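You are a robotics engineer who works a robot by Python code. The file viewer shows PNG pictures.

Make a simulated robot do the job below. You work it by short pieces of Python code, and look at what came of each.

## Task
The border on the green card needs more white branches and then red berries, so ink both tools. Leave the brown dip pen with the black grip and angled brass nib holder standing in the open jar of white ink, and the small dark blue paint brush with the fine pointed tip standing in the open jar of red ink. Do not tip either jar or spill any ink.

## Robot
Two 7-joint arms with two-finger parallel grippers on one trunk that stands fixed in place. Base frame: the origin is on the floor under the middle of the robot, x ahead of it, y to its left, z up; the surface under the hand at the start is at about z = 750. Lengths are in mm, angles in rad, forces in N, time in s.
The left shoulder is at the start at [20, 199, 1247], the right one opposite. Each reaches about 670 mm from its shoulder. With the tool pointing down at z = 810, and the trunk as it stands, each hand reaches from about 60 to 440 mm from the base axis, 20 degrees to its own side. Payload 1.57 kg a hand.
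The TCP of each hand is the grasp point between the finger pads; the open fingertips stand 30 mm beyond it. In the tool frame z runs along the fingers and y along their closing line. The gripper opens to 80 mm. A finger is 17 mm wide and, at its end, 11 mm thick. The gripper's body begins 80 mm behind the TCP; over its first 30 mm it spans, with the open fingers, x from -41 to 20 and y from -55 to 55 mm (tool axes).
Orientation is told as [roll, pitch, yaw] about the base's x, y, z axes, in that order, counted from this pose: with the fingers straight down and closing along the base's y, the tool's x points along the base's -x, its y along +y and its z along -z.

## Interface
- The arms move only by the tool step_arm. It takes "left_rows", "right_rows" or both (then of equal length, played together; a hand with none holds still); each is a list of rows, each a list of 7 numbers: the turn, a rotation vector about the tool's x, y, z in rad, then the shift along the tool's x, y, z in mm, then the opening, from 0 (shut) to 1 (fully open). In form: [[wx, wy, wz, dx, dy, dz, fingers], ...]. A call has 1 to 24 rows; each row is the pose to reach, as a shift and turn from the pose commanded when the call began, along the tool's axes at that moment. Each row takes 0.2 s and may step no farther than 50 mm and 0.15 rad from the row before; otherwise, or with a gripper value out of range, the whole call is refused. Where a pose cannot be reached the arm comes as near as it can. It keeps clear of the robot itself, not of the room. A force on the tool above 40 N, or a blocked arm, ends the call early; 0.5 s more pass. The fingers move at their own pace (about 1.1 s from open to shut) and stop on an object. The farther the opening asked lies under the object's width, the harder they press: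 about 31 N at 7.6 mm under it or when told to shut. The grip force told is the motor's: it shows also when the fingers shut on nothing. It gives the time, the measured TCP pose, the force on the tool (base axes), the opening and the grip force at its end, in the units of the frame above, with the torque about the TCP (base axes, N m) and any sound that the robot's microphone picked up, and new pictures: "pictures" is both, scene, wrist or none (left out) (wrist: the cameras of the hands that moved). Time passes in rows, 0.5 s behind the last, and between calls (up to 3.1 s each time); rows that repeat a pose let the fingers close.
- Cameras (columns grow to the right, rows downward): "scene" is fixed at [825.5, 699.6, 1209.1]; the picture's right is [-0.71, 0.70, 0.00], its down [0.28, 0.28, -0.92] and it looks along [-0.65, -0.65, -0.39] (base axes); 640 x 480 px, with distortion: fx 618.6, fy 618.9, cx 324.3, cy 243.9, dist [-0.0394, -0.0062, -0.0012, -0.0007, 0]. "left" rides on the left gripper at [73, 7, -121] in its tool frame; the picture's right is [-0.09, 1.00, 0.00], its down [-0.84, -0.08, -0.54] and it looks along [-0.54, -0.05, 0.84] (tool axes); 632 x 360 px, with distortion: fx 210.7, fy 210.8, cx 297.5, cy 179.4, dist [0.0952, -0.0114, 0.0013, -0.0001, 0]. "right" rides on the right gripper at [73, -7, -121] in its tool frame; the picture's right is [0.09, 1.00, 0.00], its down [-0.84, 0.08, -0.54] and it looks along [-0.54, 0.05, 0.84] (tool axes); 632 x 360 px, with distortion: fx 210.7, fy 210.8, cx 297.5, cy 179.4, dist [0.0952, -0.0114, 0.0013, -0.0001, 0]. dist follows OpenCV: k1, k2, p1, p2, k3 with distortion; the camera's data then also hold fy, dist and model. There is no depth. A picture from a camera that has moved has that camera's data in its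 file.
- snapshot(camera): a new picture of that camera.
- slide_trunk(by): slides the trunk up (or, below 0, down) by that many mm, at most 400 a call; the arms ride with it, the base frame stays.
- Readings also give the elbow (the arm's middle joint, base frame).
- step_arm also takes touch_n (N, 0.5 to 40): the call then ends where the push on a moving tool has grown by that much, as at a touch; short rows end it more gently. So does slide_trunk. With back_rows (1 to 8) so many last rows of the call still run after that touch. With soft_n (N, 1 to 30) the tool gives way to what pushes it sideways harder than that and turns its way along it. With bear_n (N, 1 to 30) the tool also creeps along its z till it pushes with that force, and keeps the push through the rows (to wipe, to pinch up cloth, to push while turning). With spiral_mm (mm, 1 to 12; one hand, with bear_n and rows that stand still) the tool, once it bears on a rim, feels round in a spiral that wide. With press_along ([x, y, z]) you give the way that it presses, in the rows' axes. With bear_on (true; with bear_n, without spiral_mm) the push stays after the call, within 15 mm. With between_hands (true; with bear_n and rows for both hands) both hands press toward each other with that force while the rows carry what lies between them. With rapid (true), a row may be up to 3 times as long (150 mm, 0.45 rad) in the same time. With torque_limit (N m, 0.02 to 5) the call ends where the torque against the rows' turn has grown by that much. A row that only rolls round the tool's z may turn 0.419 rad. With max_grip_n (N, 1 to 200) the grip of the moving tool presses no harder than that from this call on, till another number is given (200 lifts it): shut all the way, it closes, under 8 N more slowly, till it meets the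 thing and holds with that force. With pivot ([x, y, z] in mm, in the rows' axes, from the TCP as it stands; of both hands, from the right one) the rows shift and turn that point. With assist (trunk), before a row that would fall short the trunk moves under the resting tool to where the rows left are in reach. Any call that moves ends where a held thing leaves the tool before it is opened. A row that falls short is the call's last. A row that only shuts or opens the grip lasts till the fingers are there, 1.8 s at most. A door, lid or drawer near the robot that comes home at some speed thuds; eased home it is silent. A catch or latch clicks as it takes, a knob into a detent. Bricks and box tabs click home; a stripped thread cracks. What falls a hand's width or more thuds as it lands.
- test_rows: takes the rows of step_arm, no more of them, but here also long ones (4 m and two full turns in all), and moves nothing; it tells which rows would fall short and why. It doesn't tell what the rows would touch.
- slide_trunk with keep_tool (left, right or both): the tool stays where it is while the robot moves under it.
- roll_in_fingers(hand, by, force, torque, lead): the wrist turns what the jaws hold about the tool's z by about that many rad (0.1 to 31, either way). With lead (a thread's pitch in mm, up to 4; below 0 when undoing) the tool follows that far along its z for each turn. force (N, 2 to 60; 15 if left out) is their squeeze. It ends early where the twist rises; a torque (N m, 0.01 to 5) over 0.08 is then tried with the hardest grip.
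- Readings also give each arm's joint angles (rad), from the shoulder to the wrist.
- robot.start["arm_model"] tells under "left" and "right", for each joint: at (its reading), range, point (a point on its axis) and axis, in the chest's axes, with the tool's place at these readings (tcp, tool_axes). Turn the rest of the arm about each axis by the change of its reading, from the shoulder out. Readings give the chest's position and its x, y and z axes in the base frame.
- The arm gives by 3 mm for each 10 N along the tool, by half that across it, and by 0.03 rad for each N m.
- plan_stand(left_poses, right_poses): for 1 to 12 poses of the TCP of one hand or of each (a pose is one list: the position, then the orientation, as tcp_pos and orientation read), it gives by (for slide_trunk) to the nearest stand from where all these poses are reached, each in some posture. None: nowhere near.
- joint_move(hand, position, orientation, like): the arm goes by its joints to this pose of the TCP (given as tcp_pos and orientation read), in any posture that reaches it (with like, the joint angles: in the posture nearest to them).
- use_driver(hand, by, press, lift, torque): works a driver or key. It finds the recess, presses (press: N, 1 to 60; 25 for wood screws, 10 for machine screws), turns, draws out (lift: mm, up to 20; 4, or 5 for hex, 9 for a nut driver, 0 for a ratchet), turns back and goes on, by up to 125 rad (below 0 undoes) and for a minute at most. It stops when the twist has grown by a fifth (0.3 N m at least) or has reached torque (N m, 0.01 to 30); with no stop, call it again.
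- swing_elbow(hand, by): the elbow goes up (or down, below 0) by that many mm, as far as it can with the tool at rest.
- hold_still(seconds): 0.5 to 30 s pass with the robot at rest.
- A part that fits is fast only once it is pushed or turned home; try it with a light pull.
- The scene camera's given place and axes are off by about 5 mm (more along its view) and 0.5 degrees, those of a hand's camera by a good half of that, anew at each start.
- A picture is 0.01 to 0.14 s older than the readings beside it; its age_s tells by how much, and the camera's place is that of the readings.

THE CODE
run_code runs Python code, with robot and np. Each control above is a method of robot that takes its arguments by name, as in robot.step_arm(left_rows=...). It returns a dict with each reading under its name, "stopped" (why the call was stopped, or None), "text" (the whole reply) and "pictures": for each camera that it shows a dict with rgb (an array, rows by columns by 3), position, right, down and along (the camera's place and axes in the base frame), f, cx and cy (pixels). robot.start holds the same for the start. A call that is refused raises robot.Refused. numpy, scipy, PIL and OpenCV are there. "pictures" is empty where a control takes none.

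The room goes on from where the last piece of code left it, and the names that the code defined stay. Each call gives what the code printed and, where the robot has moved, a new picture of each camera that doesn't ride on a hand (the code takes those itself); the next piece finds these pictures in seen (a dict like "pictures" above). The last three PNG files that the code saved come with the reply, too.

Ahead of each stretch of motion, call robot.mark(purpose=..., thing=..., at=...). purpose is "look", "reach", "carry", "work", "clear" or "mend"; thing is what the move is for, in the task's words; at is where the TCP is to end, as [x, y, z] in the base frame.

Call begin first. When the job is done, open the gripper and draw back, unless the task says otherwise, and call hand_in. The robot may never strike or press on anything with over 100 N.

Request:
begin()

```text
The code runs in /workdir/runs/start0.
t: 0.0
left_tcp_pos: [257.5, 273.2, 1033.7]
left_orientation: [-0.001, 0.0, -0.001]
left_ft_force: [-0.1, -0.3, -0.6]
left_torque: [-0.01, 0.0, 0.01]
left_finger_gap: 80.2
left_gripper_force: 0.1
left_joint angles: [0.602, 1.155, -0.461, 2.231, 1.403, -1.918, 0.845]
left_elbow: [102.1, 413.8, 1172.8]
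right_tcp_pos: [348.1, 26.0, 1108.7]
right_orientation: [-0.001, -0.001, 0.0]
right_ft_force: [0.7, -0.2, 0.4]
right_torque: [-0.01, 0.0, 0.01]
right_finger_gap: 79.9
right_gripper_force: 0.1
right_joint angles: [1.625, -0.009, -1.332, 1.251, -1.593, 1.813, -1.878]
right_elbow: [258.4, -169.6, 1265.6]
trunk travel left (down, up): [-622.0, 618.0]
chest position: [-0.0, -0.1, 1246.2]
chest axes: [[1.0, 0.0, 0.0], [0.0, 1.0, 0.0], [0.0, 0.0, 1.0]]
at 0 s; pictures: scene
```

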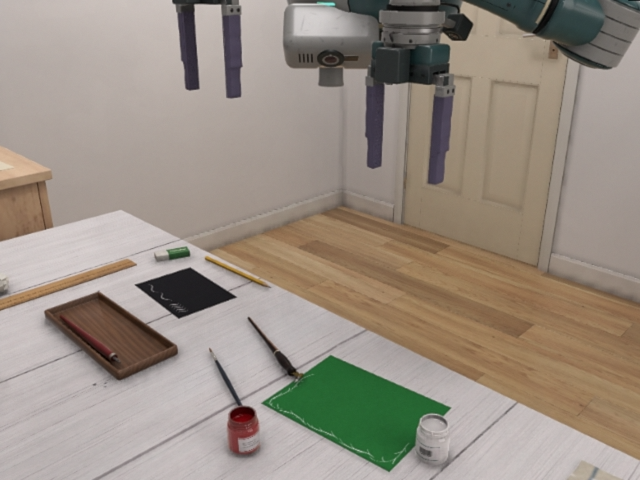

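```python
from PIL import Image
import cv2
print(robot.start.keys())
print(robot.start['arm_model'])
P={}
for c in ['scene','left','right']:
    r=robot.snapshot(camera=c)
    P[c]=r['pictures'][c]
    print(c,{k:v for k,v in P[c].items() if k!='rgb'})
    im=Image.fromarray(P[c]['rgb']); im.resize((im.width*2,im.height*2),Image.LANCZOS).save(c+'0.png')
```

```text
dict_keys(['stopped', 'text', 't', 'left_tcp_pos', 'left_orientation', 'left_ft_force', 'left_torque', 'left_finger_gap', 'left_gripper_force', 'left_joint angles', 'left_elbow', 'right_tcp_pos', 'right_orientation', 'right_ft_force', 'right_torque', 'right_finger_gap', 'right_gripper_force', 'right_joint angles', 'right_elbow', 'trunk travel left (down, up)', 'chest position', 'chest axes', 'pictures', 'arm_model'])
{'left': {'at': [0.60266, 1.15488, -0.46042, 2.23071, 1.40342, -1.91864, 0.84456], 'range': [[-1.15192, 2.96706], [-0.40143, 2.56563], [-2.56563, 2.56563], [0.03491, 2.51327], [-2.86234, 2.86234], [-2.00713, 2.00713], [-3.00197, 3.00197]], 'point': [[20.0, 137.8, 0.0], [20.0, 198.9, 0.0], [36.4, 264.6, -23.9], [100.2, 413.0, -75.1], [164.6, 379.4, -55.1], [258.4, 274.0, -3.9], [258.4, 273.9, -58.9]], 'axis': [[0.0, -1.0, 0.0], [0.8238, 0.0, 0.5669], [-0.229, -0.9147, 0.3329], [0.0986, -0.362, -0.927], [-0.6246, 0.7026, -0.3408], [-0.7474, -0.6644, 0.0002], [0.0002, 0.0, 1.0]], 'slides': [False, False, False, False, False, False, False], 'tcp': [258.3, 273.9, -213.9], 'tool_axes': [[-1.0, -0.0003, 0.0002], [-0.0003, 1.0, 0.0], [-0.0002, 0.0, -1.0]]}, 'right': {'at': [1.62543, -0.00942, -1.33238, 1.25088, -1.59349, 1.81357, -1.87728], 'range': [[-1.15192, 2.96706], [-0.40143, 2.56563], [-2.56563, 2.56563], [0.03491, 2.51327], [-2.86234, 2.86234], [-2.00713, 2.00713], [-3.00197, 3.00197]], 'point':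 [[20.0, -137.8, 0.0], [20.0, -198.9, 0.0], [91.6, -198.3, 3.9], [258.3, -171.2, 19.2], [304.0, -113.6, 35.7], [348.0, 25.3, 71.8], [348.0, 25.3, 16.8]], 'axis': [[0.0, -1.0, 0.0], [0.0547, 0.0, -0.9985], [0.9985, 0.0094, 0.0547], [-0.0509, -0.2361, 0.9704], [0.2931, 0.9253, 0.2405], [-0.9533, 0.302, 0.0], [0.0, 0.0001, -1.0]], 'slides': [False, False, False, False, False, False, False], 'tcp': [348.0, 25.3, -138.2], 'tool_axes': [[-1.0, 0.0003, 0.0], [0.0003, 1.0, 0.0001], [0.0, 0.0001, -1.0]]}}
scene {'position': array([ 825.5,  699.6, 1209.1]), 'right': array([-0.7099,  0.7043,  0.    ]), 'down': array([ 0.2763,  0.2785, -0.9198]), 'along': array([-0.6479, -0.6529, -0.3923]), 'f': 618.6, 'cx': 324.3, 'cy': 243.9, 'fy': 618.9, 'dist': array([-0.0394, -0.0062, -0.0012, -0.0007,  0.    ]), 'model': 'radial', 'age_s': 0.049}
left {'position': array([ 185. ,  280.4, 1153.4]), 'right': array([9.300e-02, 9.957e-01, 4.000e-04]), 'down': array([ 0.8366, -0.0783,  0.5421]), 'along': array([ 0.5399, -0.0501, -0.8403]), 'f': 210.7, 'cx': 297.5, 'cy': 179.4, 'fy': 210.8, 'dist': array([ 0.0952, -0.0114,  0.0013, -0.0001,  0.    ]), 'model': 'radial', 'age_s': 0.039}
right {'position': array([ 275.8,   20.2, 1229.9]), 'right': array([-9.140e-02,  9.958e-01,  2.000e-04]), 'down': array([0.8378, 0.0768, 0.5407]), 'along': array([ 0.5384,  0.0496, -0.8412]), 'f': 210.7, 'cx': 297.5, 'cy': 179.4, 'fy': 210.8, 'dist': array([ 0.0952, -0.0114,  0.0013, -0.0001,  0.    ]), 'model': 'radial', 'age_s': 0.046}
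at 0 s; pictures: scene0.png, left0.png, right0.png
```

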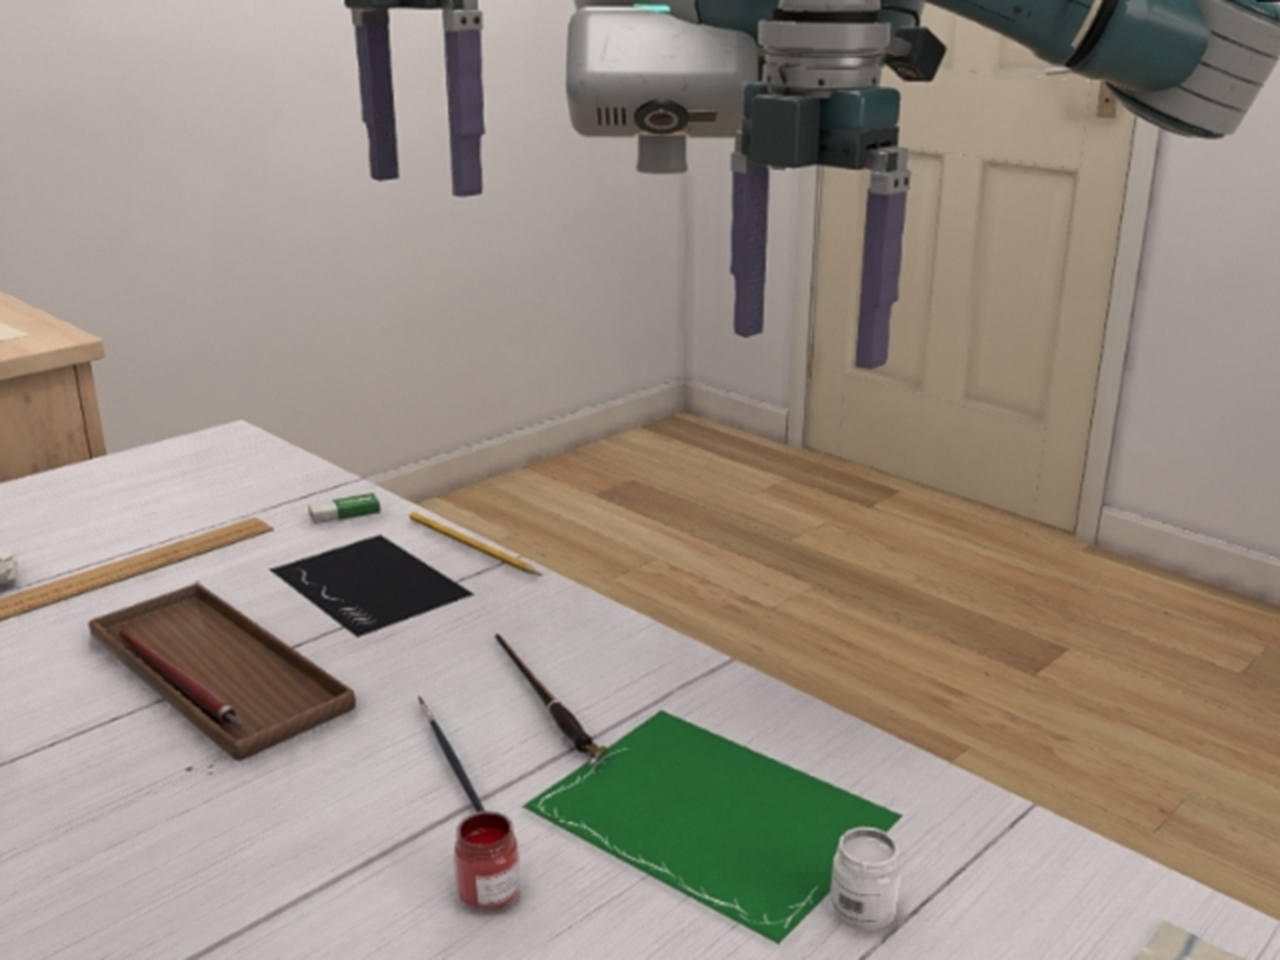

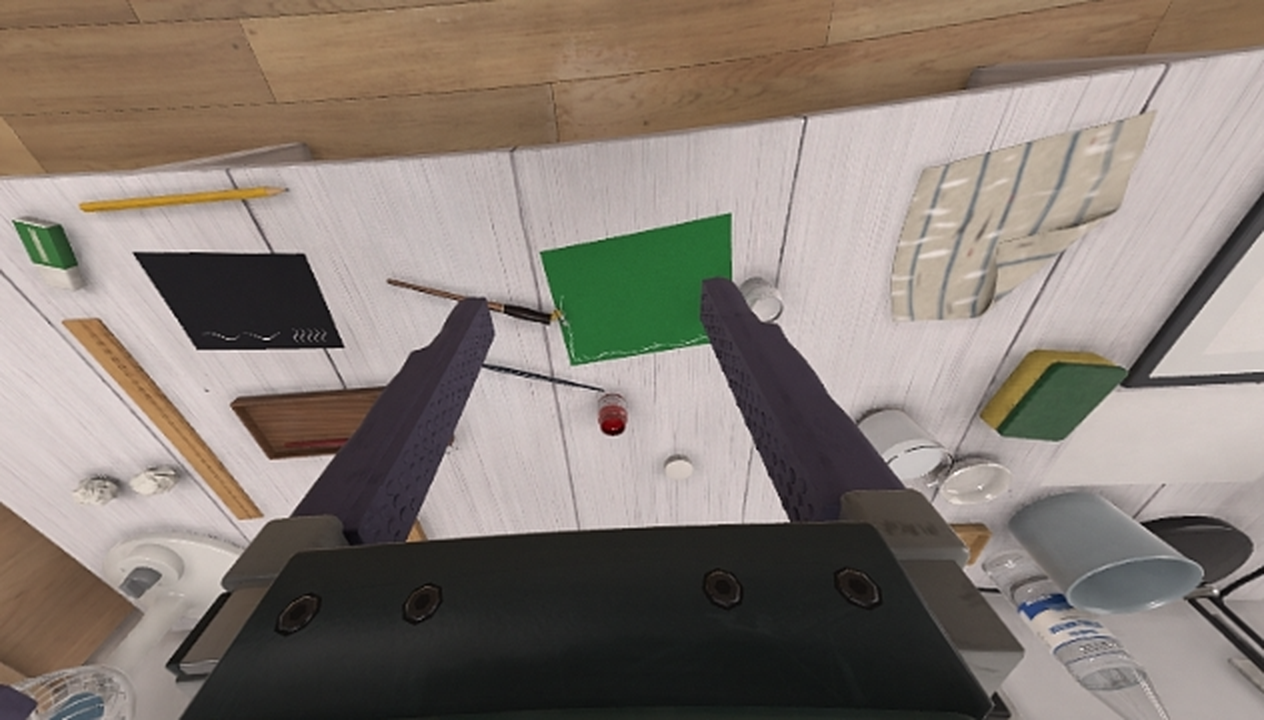

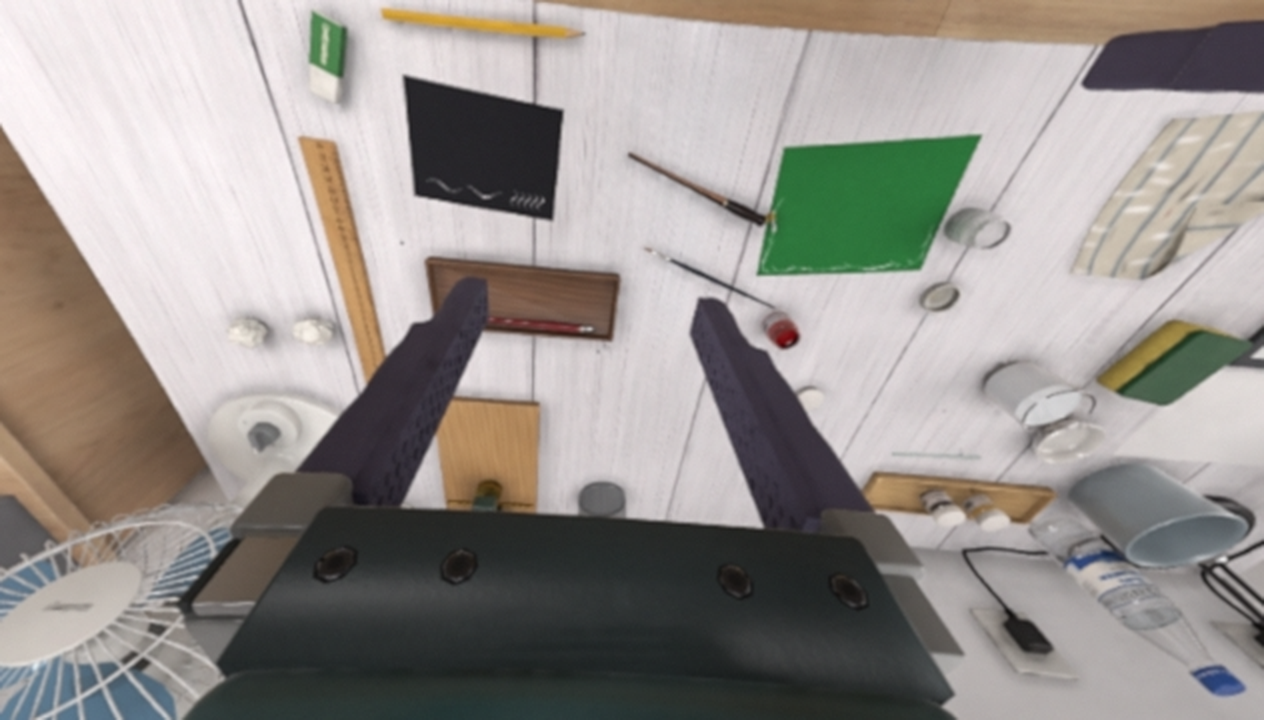

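```python
from PIL import ImageDraw
def K(p): return np.array([[p['f'],0,p['cx']],[0,p.get('fy',p['f']),p['cy']],[0,0,1.]])
def Rc(p): return np.array([p['right'],p['down'],p['along']]).T
def ray(p,uv):
    n=cv2.undistortPointsIter(np.array([[uv]],float),K(p),np.array(p['dist'],float),None,None,(3,100,1e-9))[0,0]
    d=Rc(p)@np.array([n[0],n[1],1.]); return np.array(p['position'],float),d/np.linalg.norm(d)
def onz(p,uv,z):
    o,d=ray(p,uv); return o+d*(z-o[2])/d[2]
def proj(p,X):
    X=np.atleast_2d(np.array(X,float)); c=(X-p['position'])@Rc(p)
    return cv2.projectPoints(c,np.zeros(3),np.zeros(3),K(p),np.array(p['dist'],float))[0][:,0]
def tri(obs):
    A=np.zeros((3,3));b=np.zeros(3)
    for p,uv in obs:
        o,d=ray(p,uv);M=np.eye(3)-np.outer(d,d);A+=M;b+=M@o
    X=np.linalg.solve(A,b)
    return X,[np.round(proj(p,X)[0]-uv,1) for p,uv in obs]
def crop(p,box,s,name,pts=None,grid=10):
    x0,y0,x1,y1=box
    im=Image.fromarray(np.clip(p['rgb'],0,255).astype(np.uint8)).crop(box).resize(((x1-x0)*s,(y1-y0)*s),Image.BICUBIC)
    d=ImageDraw.Draw(im)
    for x in range((x0//grid+1)*grid,x1,grid):
        X=(x-x0+.5)*s; d.line([X,0,X,8],fill=(0,0,255)); d.text((X+2,8),str(x),fill=(0,0,255))
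        for y in range((y0//grid+1)*grid,y1,grid):
            Y=(y-y0+.5)*s; d.point([X,Y],fill=(0,0,255)); d.point([X+1,Y],fill=(0,0,255))
    for y in range((y0//grid+1)*grid,y1,grid):
        Y=(y-y0+.5)*s; d.line([0,Y,8,Y],fill=(0,0,255)); d.text((10,Y-4),str(y),fill=(0,0,255))
    if pts is not None:
        for u,v in pts:
            X=(u-x0+.5)*s;Y=(v-y0+.5)*s; d.ellipse([X-1.5,Y-1.5,X+1.5,Y+1.5],fill=(255,0,255))
    im.save(name)
def avg(c,n=6):
    ps=[robot.snapshot(camera=c)['pictures'][c] for i in range(n)]
    p=dict(ps[-1]); p['rgb']=np.mean([q['rgb'].astype(float) for q in ps],0); return p
for c in P: P[c]=avg(c)
crop(P['scene'],(190,300,350,470),7,'a.png')
crop(P['left'],(180,120,400,250),6,'b.png')
crop(P['right'],(300,60,520,200),6,'c.png')
```

```text
at 0 s; pictures: a.png, b.png, c.png
```

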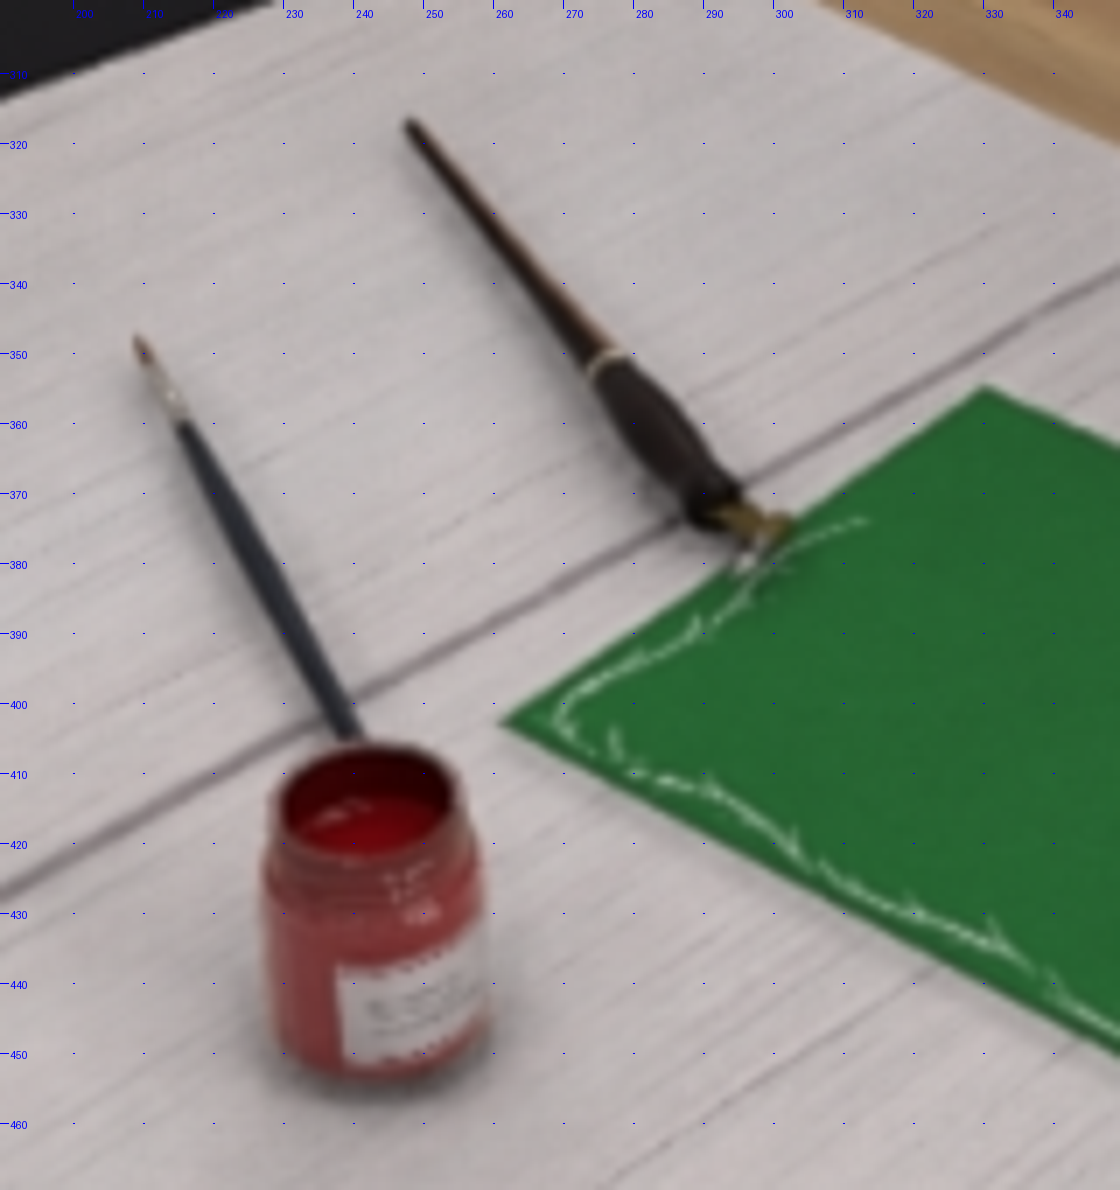

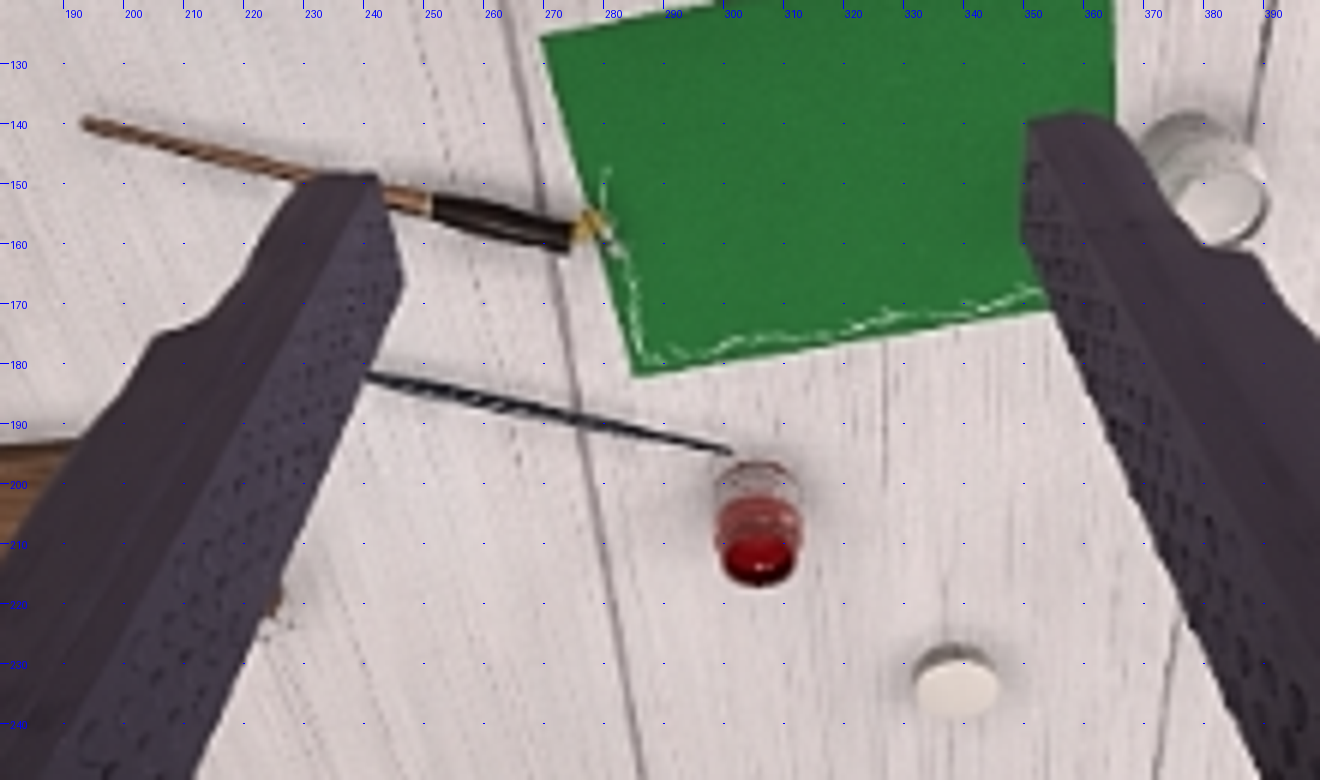

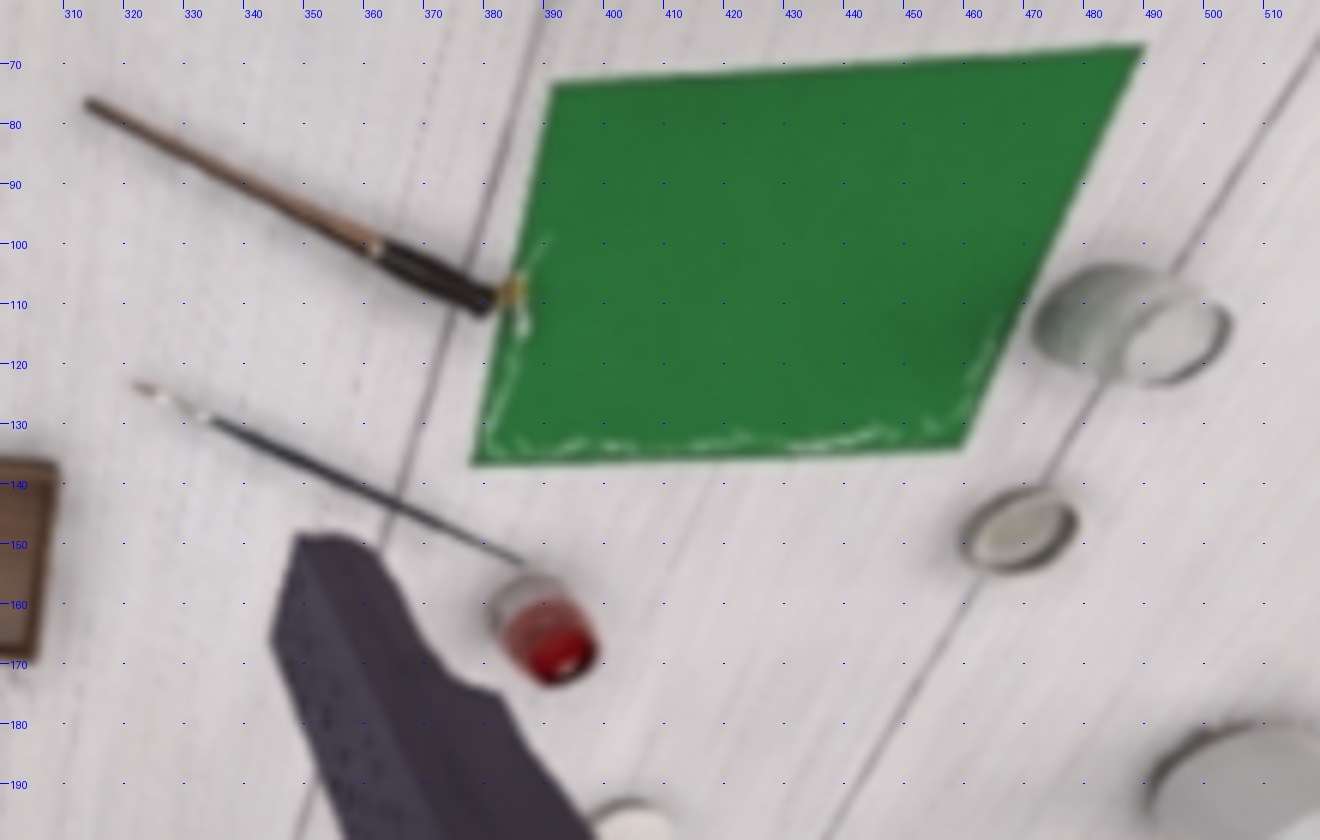

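```python
crop(P['scene'],(375,390,470,480),10,'a.png')
crop(P['scene'],(270,345,320,395),18,'b.png',grid=5)
crop(P['left'],(245,135,300,175),18,'c.png',grid=5)
S,L,Rr=P['scene'],P['left'],P['right']
pts={'cardA':[(S,(330.2,354.5)),(L,(269.5,125.5)),(Rr,(391.4,73.2))],
'cardB':[(S,(260.7,402.5)),(L,(285,182.4)),(Rr,(377.8,137.2))],
'cardC':[(S,(450.5,407.5)),(L,(365.2,106.2)),(Rr,(490.5,66.6))],
'cardD':[(S,(389.5,470.5)),(Rr,(459.8,134.2))],
'pen_tail':[(S,(248,317)),(L,(193,139.8)),(Rr,(313.7,76.4))],
'pen_ring':[(S,(276.3,351.8)),(L,(250.7,153.7)),(Rr,(362,100.5))],
'pen_end':[(S,(291.5,372)),(L,(274.5,159.2)),(Rr,(381,110.2))],
'brush_tip':[(S,(208.7,347.3)),(Rr,(321,123.2))],
'brush_fer':[(S,(215.6,360)),(Rr,(334.6,129.5))],
'brush_tail':[(L,(301.5,194.8)),(Rr,(387,153.3))],
'red_top':[(S,(241.8,413.7)),(L,(305.8,212.5)),(Rr,(392.8,168.5))],
'white_top':[(S,(433.5,423)),(L,(383,153.5)),(Rr,(495.4,116))],
}
for k,v in pts.items():
    X,e=tri(v); print(k,X.round(1),e,[onz(p,uv,750).round(0)[:2] for p,uv in v])
```

```text
cardA [318.5 210.2 746.6] [array([5.4, 0.4]), array([-1.3,  1.4]), array([-1.9,  1.4])] [array([327., 208.]), array([315., 214.]), array([316., 212.])]
cardB [452.2 225.1 747.7] [array([5.4, 0.5]), array([-0.6,  0.4]), array([-1.6,  1.5])] [array([458., 222.]), array([450., 227.]), array([447., 227.])]
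cardC [298.4 390.2 748.6] [array([ 6.5, -0.7]), array([-2.8,  1.1]), array([-1.9,  1.9])] [array([306., 387.]), array([297., 395.]), array([295., 391.])]
cardD [430.3 402.6 749. ] [array([ 4.3, -1.2]), array([-2.4,  1.2])] [array([436., 401.]), array([427., 405.])]
pen_tail [335.5  54.8 747.1] [array([4.9, 0.8]), array([-0.3,  1.5]), array([-2.1,  1.3])] [array([342.,  52.]), array([331.,  58.]), array([333.,  59.])]
pen_ring [372.3 163.2 753.4] [array([5.9, 0.6]), array([-0.8,  1.3]), array([-2.2,  1.5])] [array([373., 153.]), array([371., 164.]), array([370., 168.])]
pen_end [388.9 210.4 752.9] [array([5.4, 0.5]), array([-0.9,  0.9]), array([-1.8,  1.4])] [array([390., 202.]), array([388., 212.]), array([386., 214.])]
brush_tip [429.2  85.  750.9] [array([4. , 0.3]), array([-1.6,  1.8])] [array([432.,  79.]), array([425.,  88.])]
brush_fer [441.1 118.4 752.1] [array([4.4, 0.2]), array([-1.8,  1.8])] [array([443., 111.]), array([437., 122.])]
brush_tail [486.7 261.5 751.2] [array([-0.2, -0.3]), array([0.1, 0.3])] [array([489., 262.]), array([486., 262.])]
red_top [511.6 267.2 787.9] [array([5.2, 0.8]), array([-0.8,  0.1]), array([-1.1,  1.5])] [array([487., 223.]), array([545., 268.]), array([527., 290.])]
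white_top [377.7 419.5 788.4] [array([ 7. , -0.6]), array([-2.7,  0.7]), array([-1.6,  1.5])] [array([343., 389.]), array([397., 439.]), array([383., 455.])]
at 0 s; pictures: a.png, b.png, c.png
```

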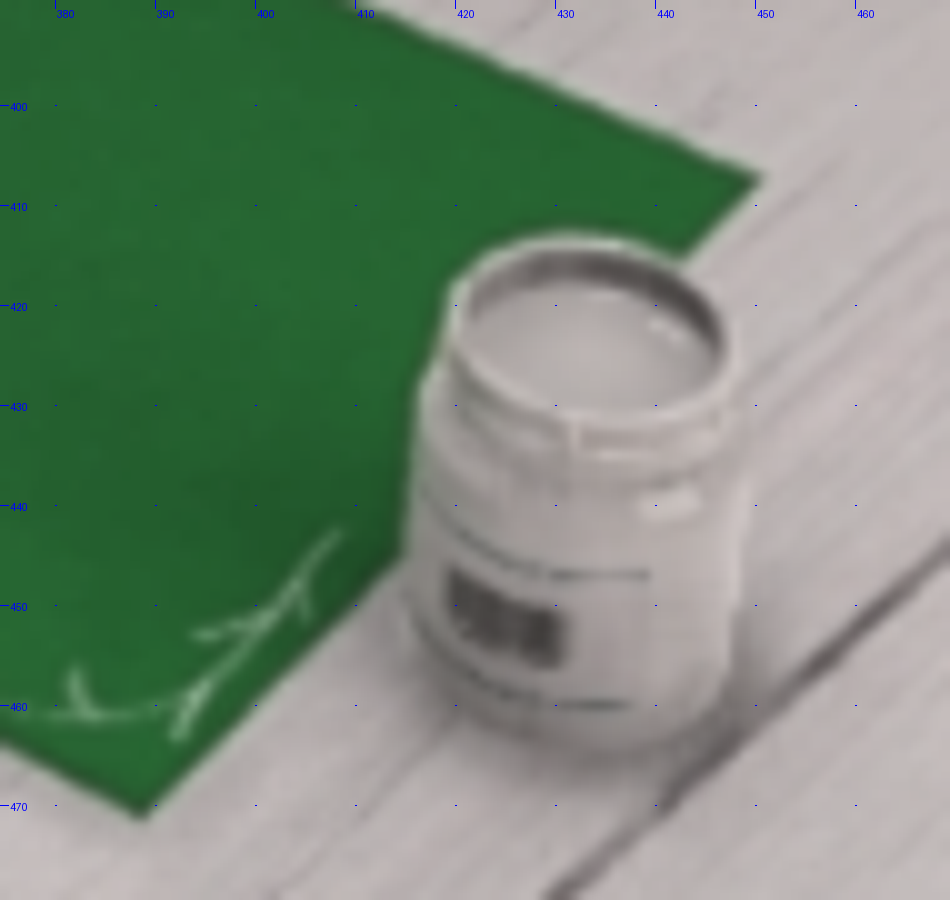

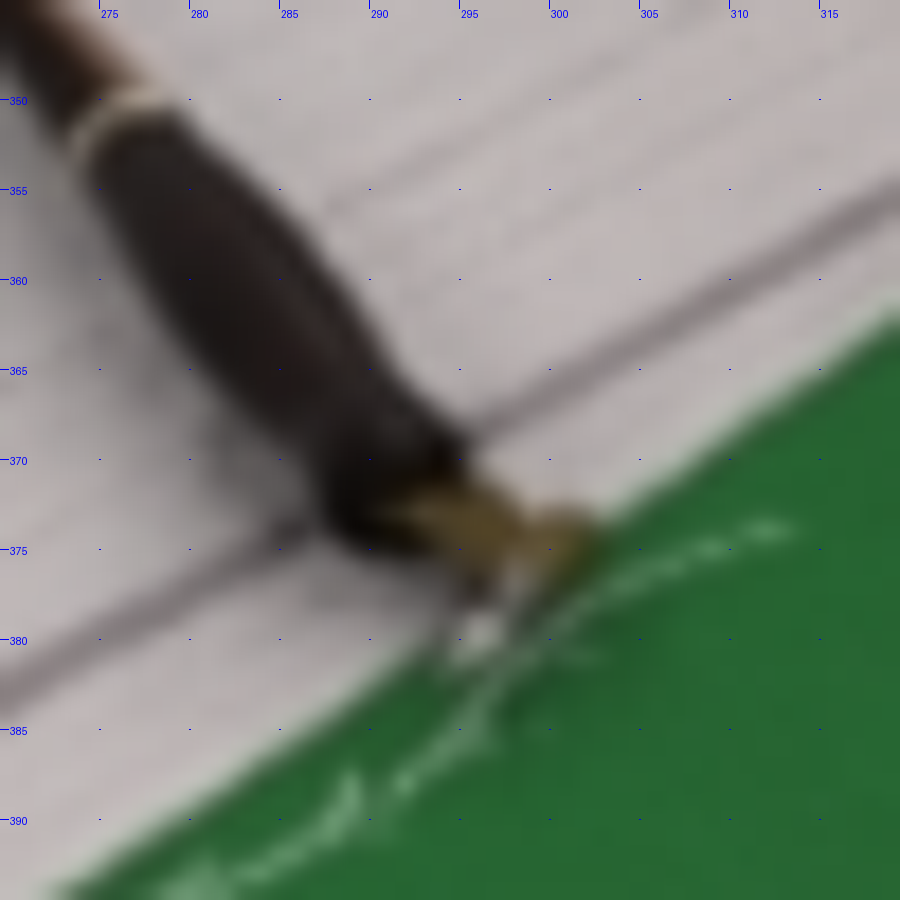

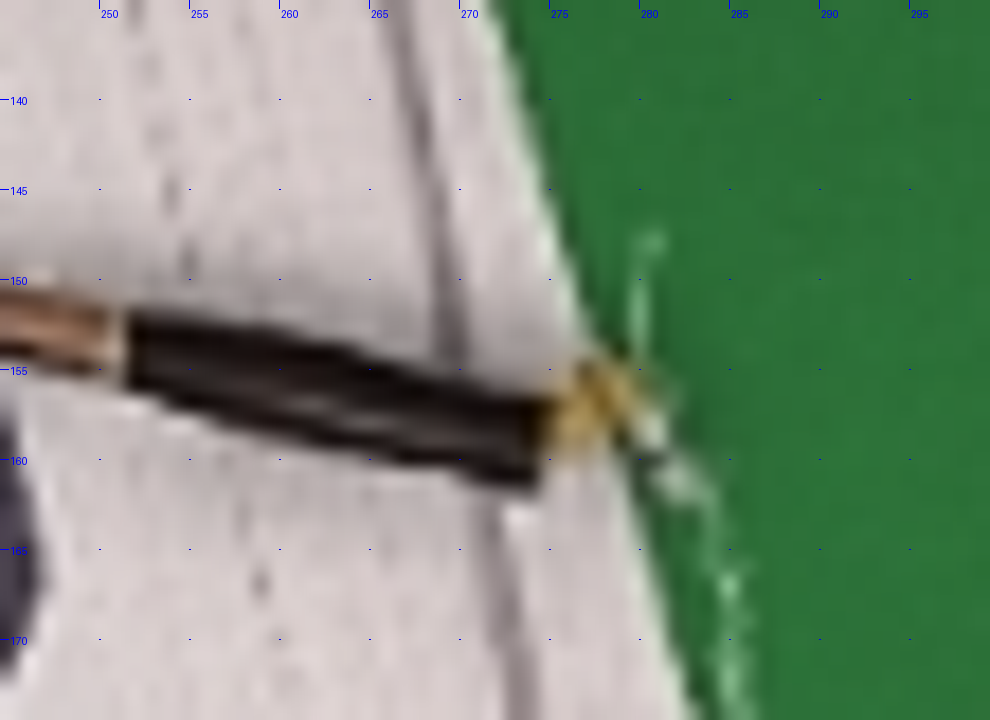

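```python
from scipy.spatial.transform import Rotation as Rot, Slerp
from scipy.optimize import least_squares
R0=np.diag([-1.,1,-1])
def o2R(o): return Rot.from_euler('xyz',o).as_matrix()@R0
def R2o(R): return Rot.from_matrix(R@R0.T).as_euler('xyz')
def yp(yaw,pitch):  # yaw: azimuth of tool -x; pitch>0: tool -x dips, z swings backward
    return Rot.from_euler('z',yaw,degrees=True).as_matrix()@Rot.from_euler('y',pitch,degrees=True).as_matrix()@R0
AM=robot.start['arm_model']
def fk(q,h='left',cz=1246.2):
    m=AM[h];R=np.eye(3);t=np.zeros(3);pts=[]
    for i in range(7):
        p=np.array(m['point'][i]);a=np.array(m['axis'][i]);a=a/np.linalg.norm(a)
        pts.append(R@p+t+[0,0,cz])
        Ri=Rot.from_rotvec(a*(q[i]-m['at'][i])).as_matrix()
        t=t+R@(p-Ri@p);R=R@Ri
    return R@np.array(m['tcp'])+t+[0,0,cz],R@np.array(m['tool_axes']).T,np.array(pts)
def ik(p,R,q0,h='left',cz=1246.2):
    lo,hi=np.array(AM[h]['range']).T
    def f(q):
        a,b,_=fk(q,h,cz);return np.r_[a-p,200*Rot.from_matrix(b@R.T).as_rotvec(),1.0*(q-q0),0.25*(q-(lo+hi)/2)/((hi-lo)/2)]
    s=least_squares(f,np.clip(q0,lo+1e-3,hi-1e-3),bounds=(lo,hi));return s.x,np.linalg.norm(s.fun[:6])
def sim(wps,q,cz,n=8,h='left'):
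    p0,Ra,_=fk(q,h,cz)
    for name,p,R in wps:
        sl=Slerp([0,1],Rot.from_matrix([Ra,R]));worst=0;qs=[]
        for s in np.linspace(0,1,n+1)[1:]:
            q,e=ik(p0+(np.array(p)-p0)*s,sl(s).as_matrix(),q,h,cz);worst=max(worst,e);qs.append(q)
        pts=fk(q,h,cz)[2]
        print(name,q.round(2),'err',round(worst,1),'min|q6|',np.abs(np.array(qs)[:,5]).min().round(2),'el',pts[3].round(),'wr',pts[5].round())
        p0,Ra=np.array(p,float),R
    return q
q0=np.array(robot.start['left_joint angles'])
def tcp_for(g,R,d=26): return np.array(g,float)-R[:,2]*d
for cz in [1100,1050]:
  for yw,tilt in [(150,20),(175,20)]:
    print('---',cz,yw,tilt)
    Rp=yp(70.4,-tilt);Rw=yp(yw,90-tilt-10);Rw2=yp(yw,90-tilt-28);Rb=yp(-108.7,0);Rd=yp(-140,72);Rd2=yp(-140,58)
    sim([('pre',tcp_for([362,140,830],Rp),Rp),('pen',tcp_for([362,140,755],Rp),Rp),('up',tcp_for([362,140,860],Rp),Rp),
     ('wh',tcp_for([390,413,915],Rw),Rw),('wh2',tcp_for([405,405,850],Rw2),Rw2),('back',tcp_for([350,400,940],Rw2),Rw2),
     ('mid',[400,280,930],yp(20,10)),('preb',tcp_for([456,171,830],Rb),Rb),('brush',tcp_for([456,171,754],Rb),Rb),('up',tcp_for([450,171,850],Rb),Rb),
     ('red',tcp_for([530,285,900],Rd),Rd),('red2',tcp_for([537,290,835],Rd2),Rd2)],q0,cz)
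```

```text
--- 1100 150 20
pre [ 1.2   0.37 -1.29  1.68  1.   -2.01  2.39] err 0.0 min|q6| 1.98 el [ 239.  262. 1022.] wr [ 335.   64. 1052.]
pen [ 1.05  0.35 -1.37  1.56  0.84 -1.82  2.36] err 0.0 min|q6| 1.82 el [225. 257. 989.] wr [335.  64. 977.]
up [ 1.33  0.39 -1.34  1.7   1.14 -2.01  2.43] err 0.0 min|q6| 1.86 el [ 246.  266. 1051.] wr [ 335.   64. 1082.]
wh [ 1.    1.7  -1.37  1.47  2.86 -0.71  1.62] err 0.0 min|q6| 0.7 el [  18.  439. 1108.] wr [ 213.  515. 1033.]
wh2 [ 0.96  1.5  -1.23  1.4   2.18 -0.77  2.19] err 0.0 min|q6| 0.7 el [  59.  436. 1084.] wr [ 268.  484. 1025.]
back [ 1.01  1.82 -1.08  1.72  2.19 -0.91  2.35] err 0.0 min|q6| 0.78 el [  -5.  436. 1130.] wr [ 213.  479. 1115.]
mid [ 1.49  0.69 -1.22  1.03  1.47 -1.93  0.68] err 0.0 min|q6| 1.11 el [ 220.  333. 1093.] wr [ 434.  293. 1137.]
preb [ 1.4   0.35 -1.34  0.89  1.34 -1.6  -1.38] err 0.0 min|q6| 1.6 el [ 251.  257. 1066.] wr [ 456.  171. 1066.]
brush [ 1.25  0.26 -1.33  0.69  1.25 -1.43 -1.48] err 0.0 min|q6| 1.43 el [ 247.  236. 1030.] wr [456. 171. 990.]
up [ 1.39  0.38 -1.25  0.97  1.29 -1.69 -1.35] err 0.0 min|q6| 1.46 el [ 249.  265. 1067.] wr [ 450.  171. 1086.]
red [ 1.39  0.56 -1.84  1.55  0.2  -1.61 -1.18] err 0.0 min|q6| 1.61 el [ 231.  304. 1054.] wr [358. 141. 973.]
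red2 [ 1.29  0.55 -1.72  1.35  0.35 -1.38 -1.29] err 0.0 min|q6| 1.38 el [ 228.  301. 1036.] wr [384. 161. 960.]
--- 1100 175 20
pre [ 1.2   0.37 -1.29  1.68  1.   -2.01  2.39] err 0.0 min|q6| 1.98 el [ 239.  262. 1022.] wr [ 335.   64. 1052.]
pen [ 1.05  0.35 -1.37  1.56  0.84 -1.82  2.36] err 0.0 min|q6| 1.82 el [225. 257. 989.] wr [335.  64. 977.]
up [ 1.33  0.39 -1.34  1.7   1.14 -2.01  2.43] err 0.0 min|q6| 1.86 el [ 246.  266. 1051.] wr [ 335.   64. 1082.]
wh [ 2.59  2.19 -2.41  2.    1.24 -0.81  3.  ] err 0.4 min|q6| 0.73 el [-29. 403. 983.] wr [ 186.  431. 1033.]
wh2 [ 2.97  2.38 -2.57  1.9   1.04 -1.25  2.9 ] err 28.8 min|q6| 0.89 el [ 13. 374. 935.] wr [ 213.  427. 1017.]
back [ 2.97  2.24 -2.33  2.06  1.23 -1.55  3.  ] err 22.0 min|q6| 1.28 el [ 15. 398. 966.] wr [ 185.  429. 1106.]
mid [ 1.97  0.63 -2.24  1.03  2.17 -1.54  0.58] err 0.0 min|q6| 1.16 el [ 216.  323. 1164.] wr [ 434.  293. 1137.]
preb [ 1.64  0.34 -1.93  0.89  1.84 -1.36 -1.39] err 0.0 min|q6| 1.36 el [ 254.  255. 1106.] wr [ 456.  171. 1066.]
brush [ 1.41  0.26 -1.84  0.69  1.71 -1.25 -1.46] err 0.0 min|q6| 1.25 el [ 254.  236. 1055.] wr [456. 171. 990.]
up [ 1.6   0.4  -1.71  0.97  1.67 -1.48 -1.33] err 0.0 min|q6| 1.28 el [ 251.  268. 1104.] wr [ 450.  171. 1086.]
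red [ 1.65  0.44 -2.24  1.55  0.46 -1.52 -0.92] err 0.0 min|q6| 1.44 el [ 245.  283. 1101.] wr [358. 141. 973.]
red2 [ 1.52  0.48 -2.1   1.35  0.56 -1.29 -1.09] err 0.0 min|q6| 1.29 el [ 242.  289. 1074.] wr [384. 161. 960.]
--- 1050 150 20
pre [ 1.42  0.39 -1.37  1.7   1.23 -2.01  2.45] err 0.0 min|q6| 2.0 el [ 249.  267. 1020.] wr [ 335.   64. 1052.]
pen [ 1.26  0.39 -1.46  1.65  1.06 -1.86  2.44] err 0.0 min|q6| 1.86 el [241. 265. 981.] wr [335.  64. 977.]
up [ 1.54  0.39 -1.4   1.69  1.34 -2.01  2.46] err 0.0 min|q6| 1.89 el [ 251.  267. 1047.] wr [ 335.   64. 1082.]
wh [ 1.25  1.75 -1.39  1.51  2.6  -0.81  1.92] err 0.0 min|q6| 0.81 el [   6.  439. 1060.] wr [ 213.  515. 1033.]
wh2 [ 1.15  1.55 -1.24  1.45  2.08 -0.91  2.33] err 0.0 min|q6| 0.81 el [  52.  437. 1045.] wr [ 268.  484. 1025.]
back [ 1.21  1.78 -1.02  1.68  2.09 -1.15  2.49] err 0.0 min|q6| 0.94 el [-1.000e+00  4.380e+02  1.073e+03] wr [ 213.  479. 1115.]
mid [ 1.66  0.66 -1.31  0.95  1.56 -2.01  0.67] err 0.0 min|q6| 1.32 el [ 223.  325. 1075.] wr [ 434.  293. 1137.]
preb [ 1.52  0.36 -1.37  0.9   1.42 -1.69 -1.37] err 0.0 min|q6| 1.69 el [ 253.  259. 1044.] wr [ 456.  171. 1066.]
brush [ 1.35  0.34 -1.36  0.85  1.32 -1.54 -1.4 ] err 0.0 min|q6| 1.54 el [ 250.  253. 1004.] wr [456. 171. 990.]
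up [ 1.52  0.38 -1.27  0.96  1.36 -1.78 -1.34] err 0.0 min|q6| 1.57 el [ 252.  264. 1046.] wr [ 450.  171. 1086.]
red [ 1.54  0.6  -1.84  1.65  0.3  -1.65 -1.24] err 0.0 min|q6| 1.65 el [ 232.  313. 1036.] wr [358. 141. 973.]
red2 [ 1.43  0.6  -1.72  1.47  0.45 -1.46 -1.35] err 0.0 min|q6| 1.46 el [ 230.  312. 1016.] wr [384. 161. 960.]
--- 1050 175 20
pre [ 1.42  0.39 -1.37  1.7   1.23 -2.01  2.45] err 0.0 min|q6| 2.0 el [ 249.  267. 1020.] wr [ 335.   64. 1052.]
pen [ 1.26  0.39 -1.46  1.65  1.06 -1.86  2.44] err 0.0 min|q6| 1.86 el [241. 265. 981.] wr [335.  64. 977.]
up [ 1.54  0.39 -1.4   1.69  1.34 -2.01  2.46] err 0.0 min|q6| 1.89 el [ 251.  267. 1047.] wr [ 335.   64. 1082.]
wh [ 0.52  2.04 -0.95  2.04  1.93 -0.02  3.  ] err 0.1 min|q6| 0.02 el [ -11.  422. 1135.] wr [ 186.  431. 1033.]
wh2 [-0.23  2.13 -0.39  1.86  2.17 -0.13  3.  ] err 0.0 min|q6| 0.02 el [  71.  407. 1160.] wr [ 248.  419. 1025.]
back [ 0.38  2.28 -0.66  2.05  2.26 -0.43  2.94] err 0.0 min|q6| 0.16 el [ -15.  390. 1192.] wr [ 193.  414. 1115.]
mid [-1.06  2.57  0.84  0.95  2.25 -1.65  0.54] err 0.0 min|q6| 0.68 el [ 213.  313. 1138.] wr [ 434.  293. 1137.]
preb [-1.15  2.57  0.95  1.39  1.98 -1.14 -1.24] err 40.8 min|q6| 1.14 el [ 220.  311. 1123.] wr [ 406.  201. 1071.]
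brush [-1.15  2.57  0.71  1.53  1.98 -0.82 -1.21] err 61.4 min|q6| 0.82 el [ 220.  315. 1117.] wr [ 386.  214. 1009.]
up [-1.15  2.57  1.03  1.37  1.97 -1.24 -1.24] err 56.6 min|q6| 0.87 el [ 220.  310. 1124.] wr [ 408.  197. 1088.]
red [-1.15  2.57  0.76  1.82  0.58 -1.39 -0.94] err 32.8 min|q6| 1.27 el [ 220.  314. 1118.] wr [339. 172. 995.]
red2 [-1.15  2.57  0.67  1.7   0.77 -1.09 -0.99] err 37.8 min|q6| 1.09 el [ 220.  316. 1116.] wr [357. 199. 986.]
at 0 s; pictures: none, as the robot has not moved
```

```python
robot.mark(purpose='reach',thing='brown dip pen',at=[257.5,273.2,873.7])
r=robot.slide_trunk(by=-160); print(r['text'])
P1={c:avg(c) for c in ['scene','left','right']}
def full(p,name,s=2):
    im=Image.fromarray(np.clip(p['rgb'],0,255).astype(np.uint8)); im.resize((im.width*s,im.height*s),Image.LANCZOS).save(name)
full(P1['left'],'a.png');full(P1['right'],'b.png')
```

```text
t: 2.7
left_tcp_pos: [258.0, 273.5, 874.0]
left_orientation: [-0.001, 0.0, -0.001]
left_ft_force: [-1.4, 0.1, -0.3]
left_torque: [-0.01, 0.01, -0.02]
left_finger_gap: 80.2
left_gripper_force: 0.2
left_joint angles: [0.599, 1.15, -0.454, 2.231, 1.401, -1.925, 0.845]
left_elbow: [101.7, 414.5, 1009.6]
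right_tcp_pos: [348.7, 25.7, 948.5]
right_orientation: [-0.001, -0.001, 0.0]
right_ft_force: [0.5, -0.1, 0.5]
right_torque: [0.0, 0.01, 0.03]
right_finger_gap: 79.9
right_gripper_force: 0.1
right_joint angles: [1.627, -0.009, -1.333, 1.251, -1.592, 1.812, -1.878]
right_elbow: [258.3, -169.3, 1106.5]
trunk travel left (down, up): [-462.0, 778.0]
chest position: [0.5, -0.4, 1086.1]
chest axes: [[1.0, 0.0, 0.0], [0.0, 1.0, 0.0], [0.0, 0.0, 1.0]]
at 3 s; pictures: scene, a.png, b.png
```

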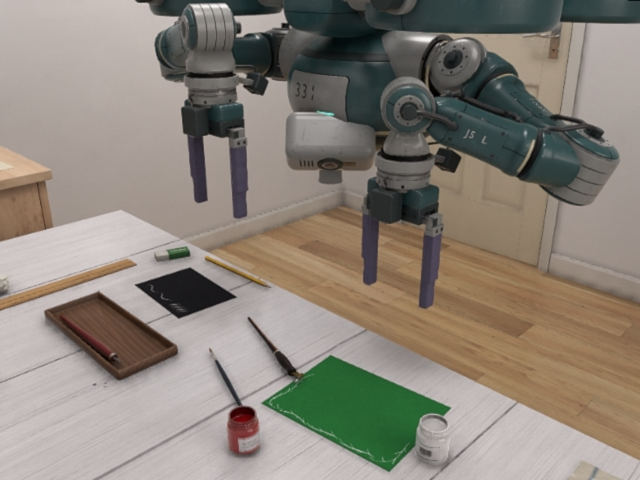

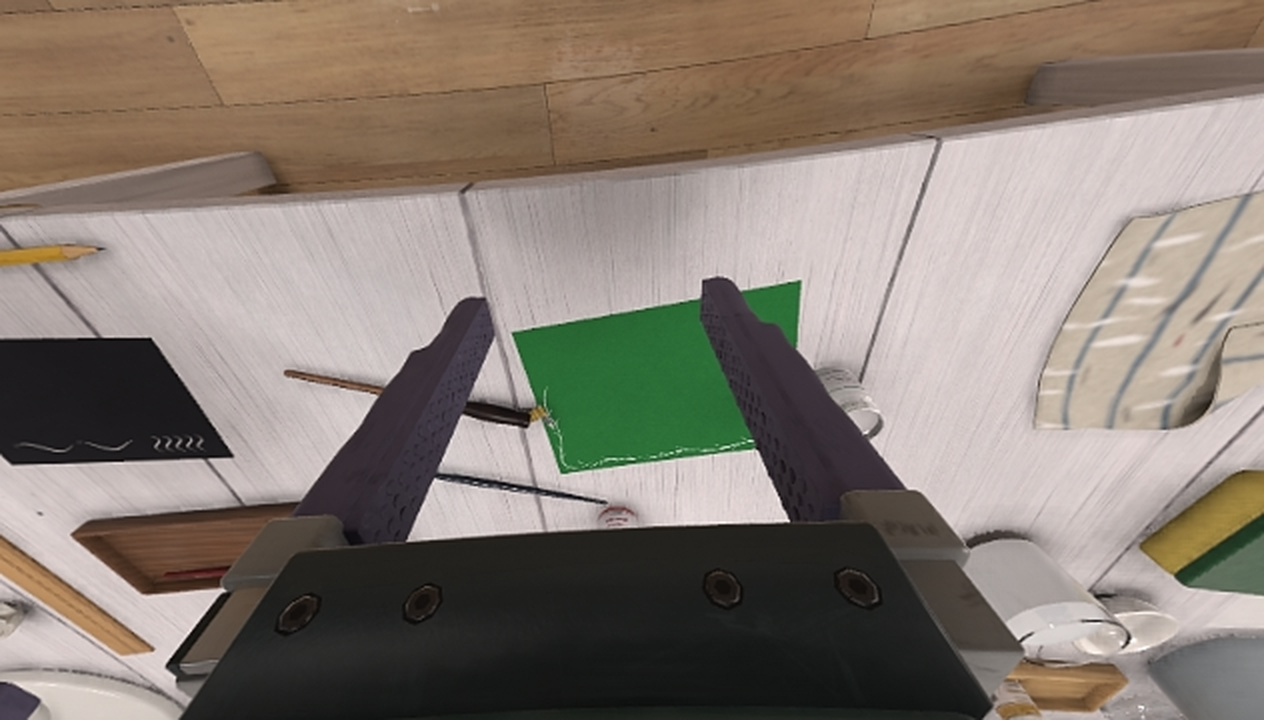

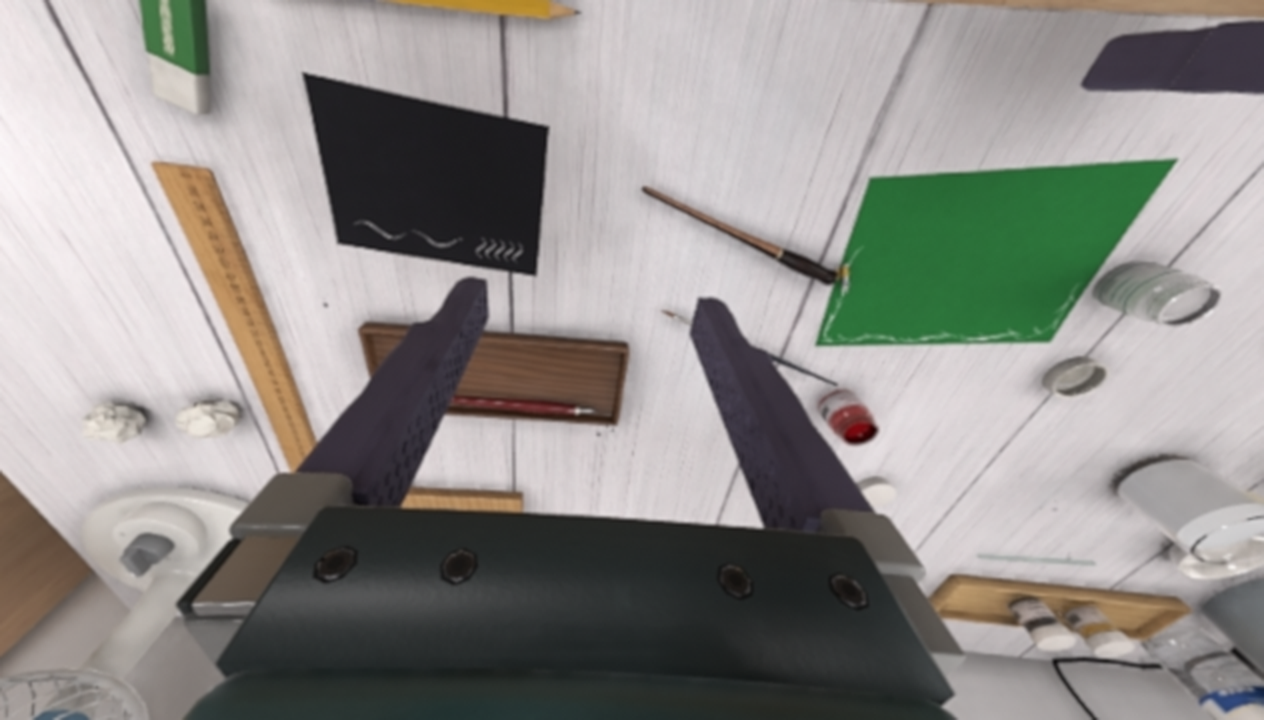

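```python
from scipy.interpolate import PchipInterpolator
from scipy.spatial.transform import RotationSpline
last=r
def meas(h='left',r=None):
    r=r or last
    return np.array(r[h+'_tcp_pos'],float),o2R(r[h+'_orientation'])
cmd={h:[*meas(h),1.0] for h in ['left','right']}
def path(h,wps,n,ease=True):
    p0,Ra,g0=cmd[h]
    ps=np.array([p0]+[w[0] for w in wps],float);Rs=Rot.from_matrix([Ra]+[w[1] for w in wps]);gs=[g0]+[w[2] for w in wps]
    d=[max(np.linalg.norm(ps[i+1]-ps[i])/30,(Rs[i].inv()*Rs[i+1]).magnitude()/0.15,1e-3) for i in range(len(wps))]
    t=np.r_[0,np.cumsum(d)];t/=t[-1]
    w=np.minimum(1,np.minimum(np.arange(1,n+1),np.arange(n,0,-1))/3.) if ease else np.ones(n)
    s=np.clip(np.cumsum(w)/w.sum(),0,1)
    pp=PchipInterpolator(t,ps)(s);RR=Slerp(t,Rs)(s).as_matrix();gg=np.interp(s,t,gs)
    return list(zip(pp,RR,gg))
def torows(h,poses):
    p0,Ra,_=cmd[h]
    return [[*map(float,Rot.from_matrix(Ra.T@R).as_rotvec()),*map(float,Ra.T@(p-p0)),float(g)] for p,R,g in poses]
def show(r,h='left'):
    print('stopped',r['stopped'],{k[len(h)+1:]:v for k,v in r.items() if k.startswith(h)},'chest',r.get('chest position'))
def run(left=None,right=None,**kw):
    global last
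    a={}
    if left:a['left_rows']=torows('left',left)
    if right:a['right_rows']=torows('right',right)
    r=robot.step_arm(**a,**kw);last=r
    for h,ps in (('left',left),('right',right)):
        if ps:
            cmd[h]=list(ps[-1]) if not r['stopped'] else [*meas(h),ps[-1][2]]
            show(r,h);print(' cmd',cmd[h][0].round(1),R2o(cmd[h][1]).round(3))
    return r
Rp=yp(70.4,-15)
pl=path('left',[(tcp_for([361,137,800],Rp),Rp,0.4)],13)
pr=path('right',[([330,-215,950],yp(-25,0),1.0)],10);pr+= [pr[-1]]*3
print(robot.test_rows(left_rows=torows('left',pl),right_rows=torows('right',pr))['text'])
```

```text
right hand would fall short: row 9, 10, 11, 12, 13 (row 9: the arm would meet the robot's body; short by 19.0 mm and 0.035 rad; the last pose is in reach with the trunk moved by 50.0 mm; with assist the robot looks for a place from which the rows are in reach)
at 3 s; pictures: scene
```

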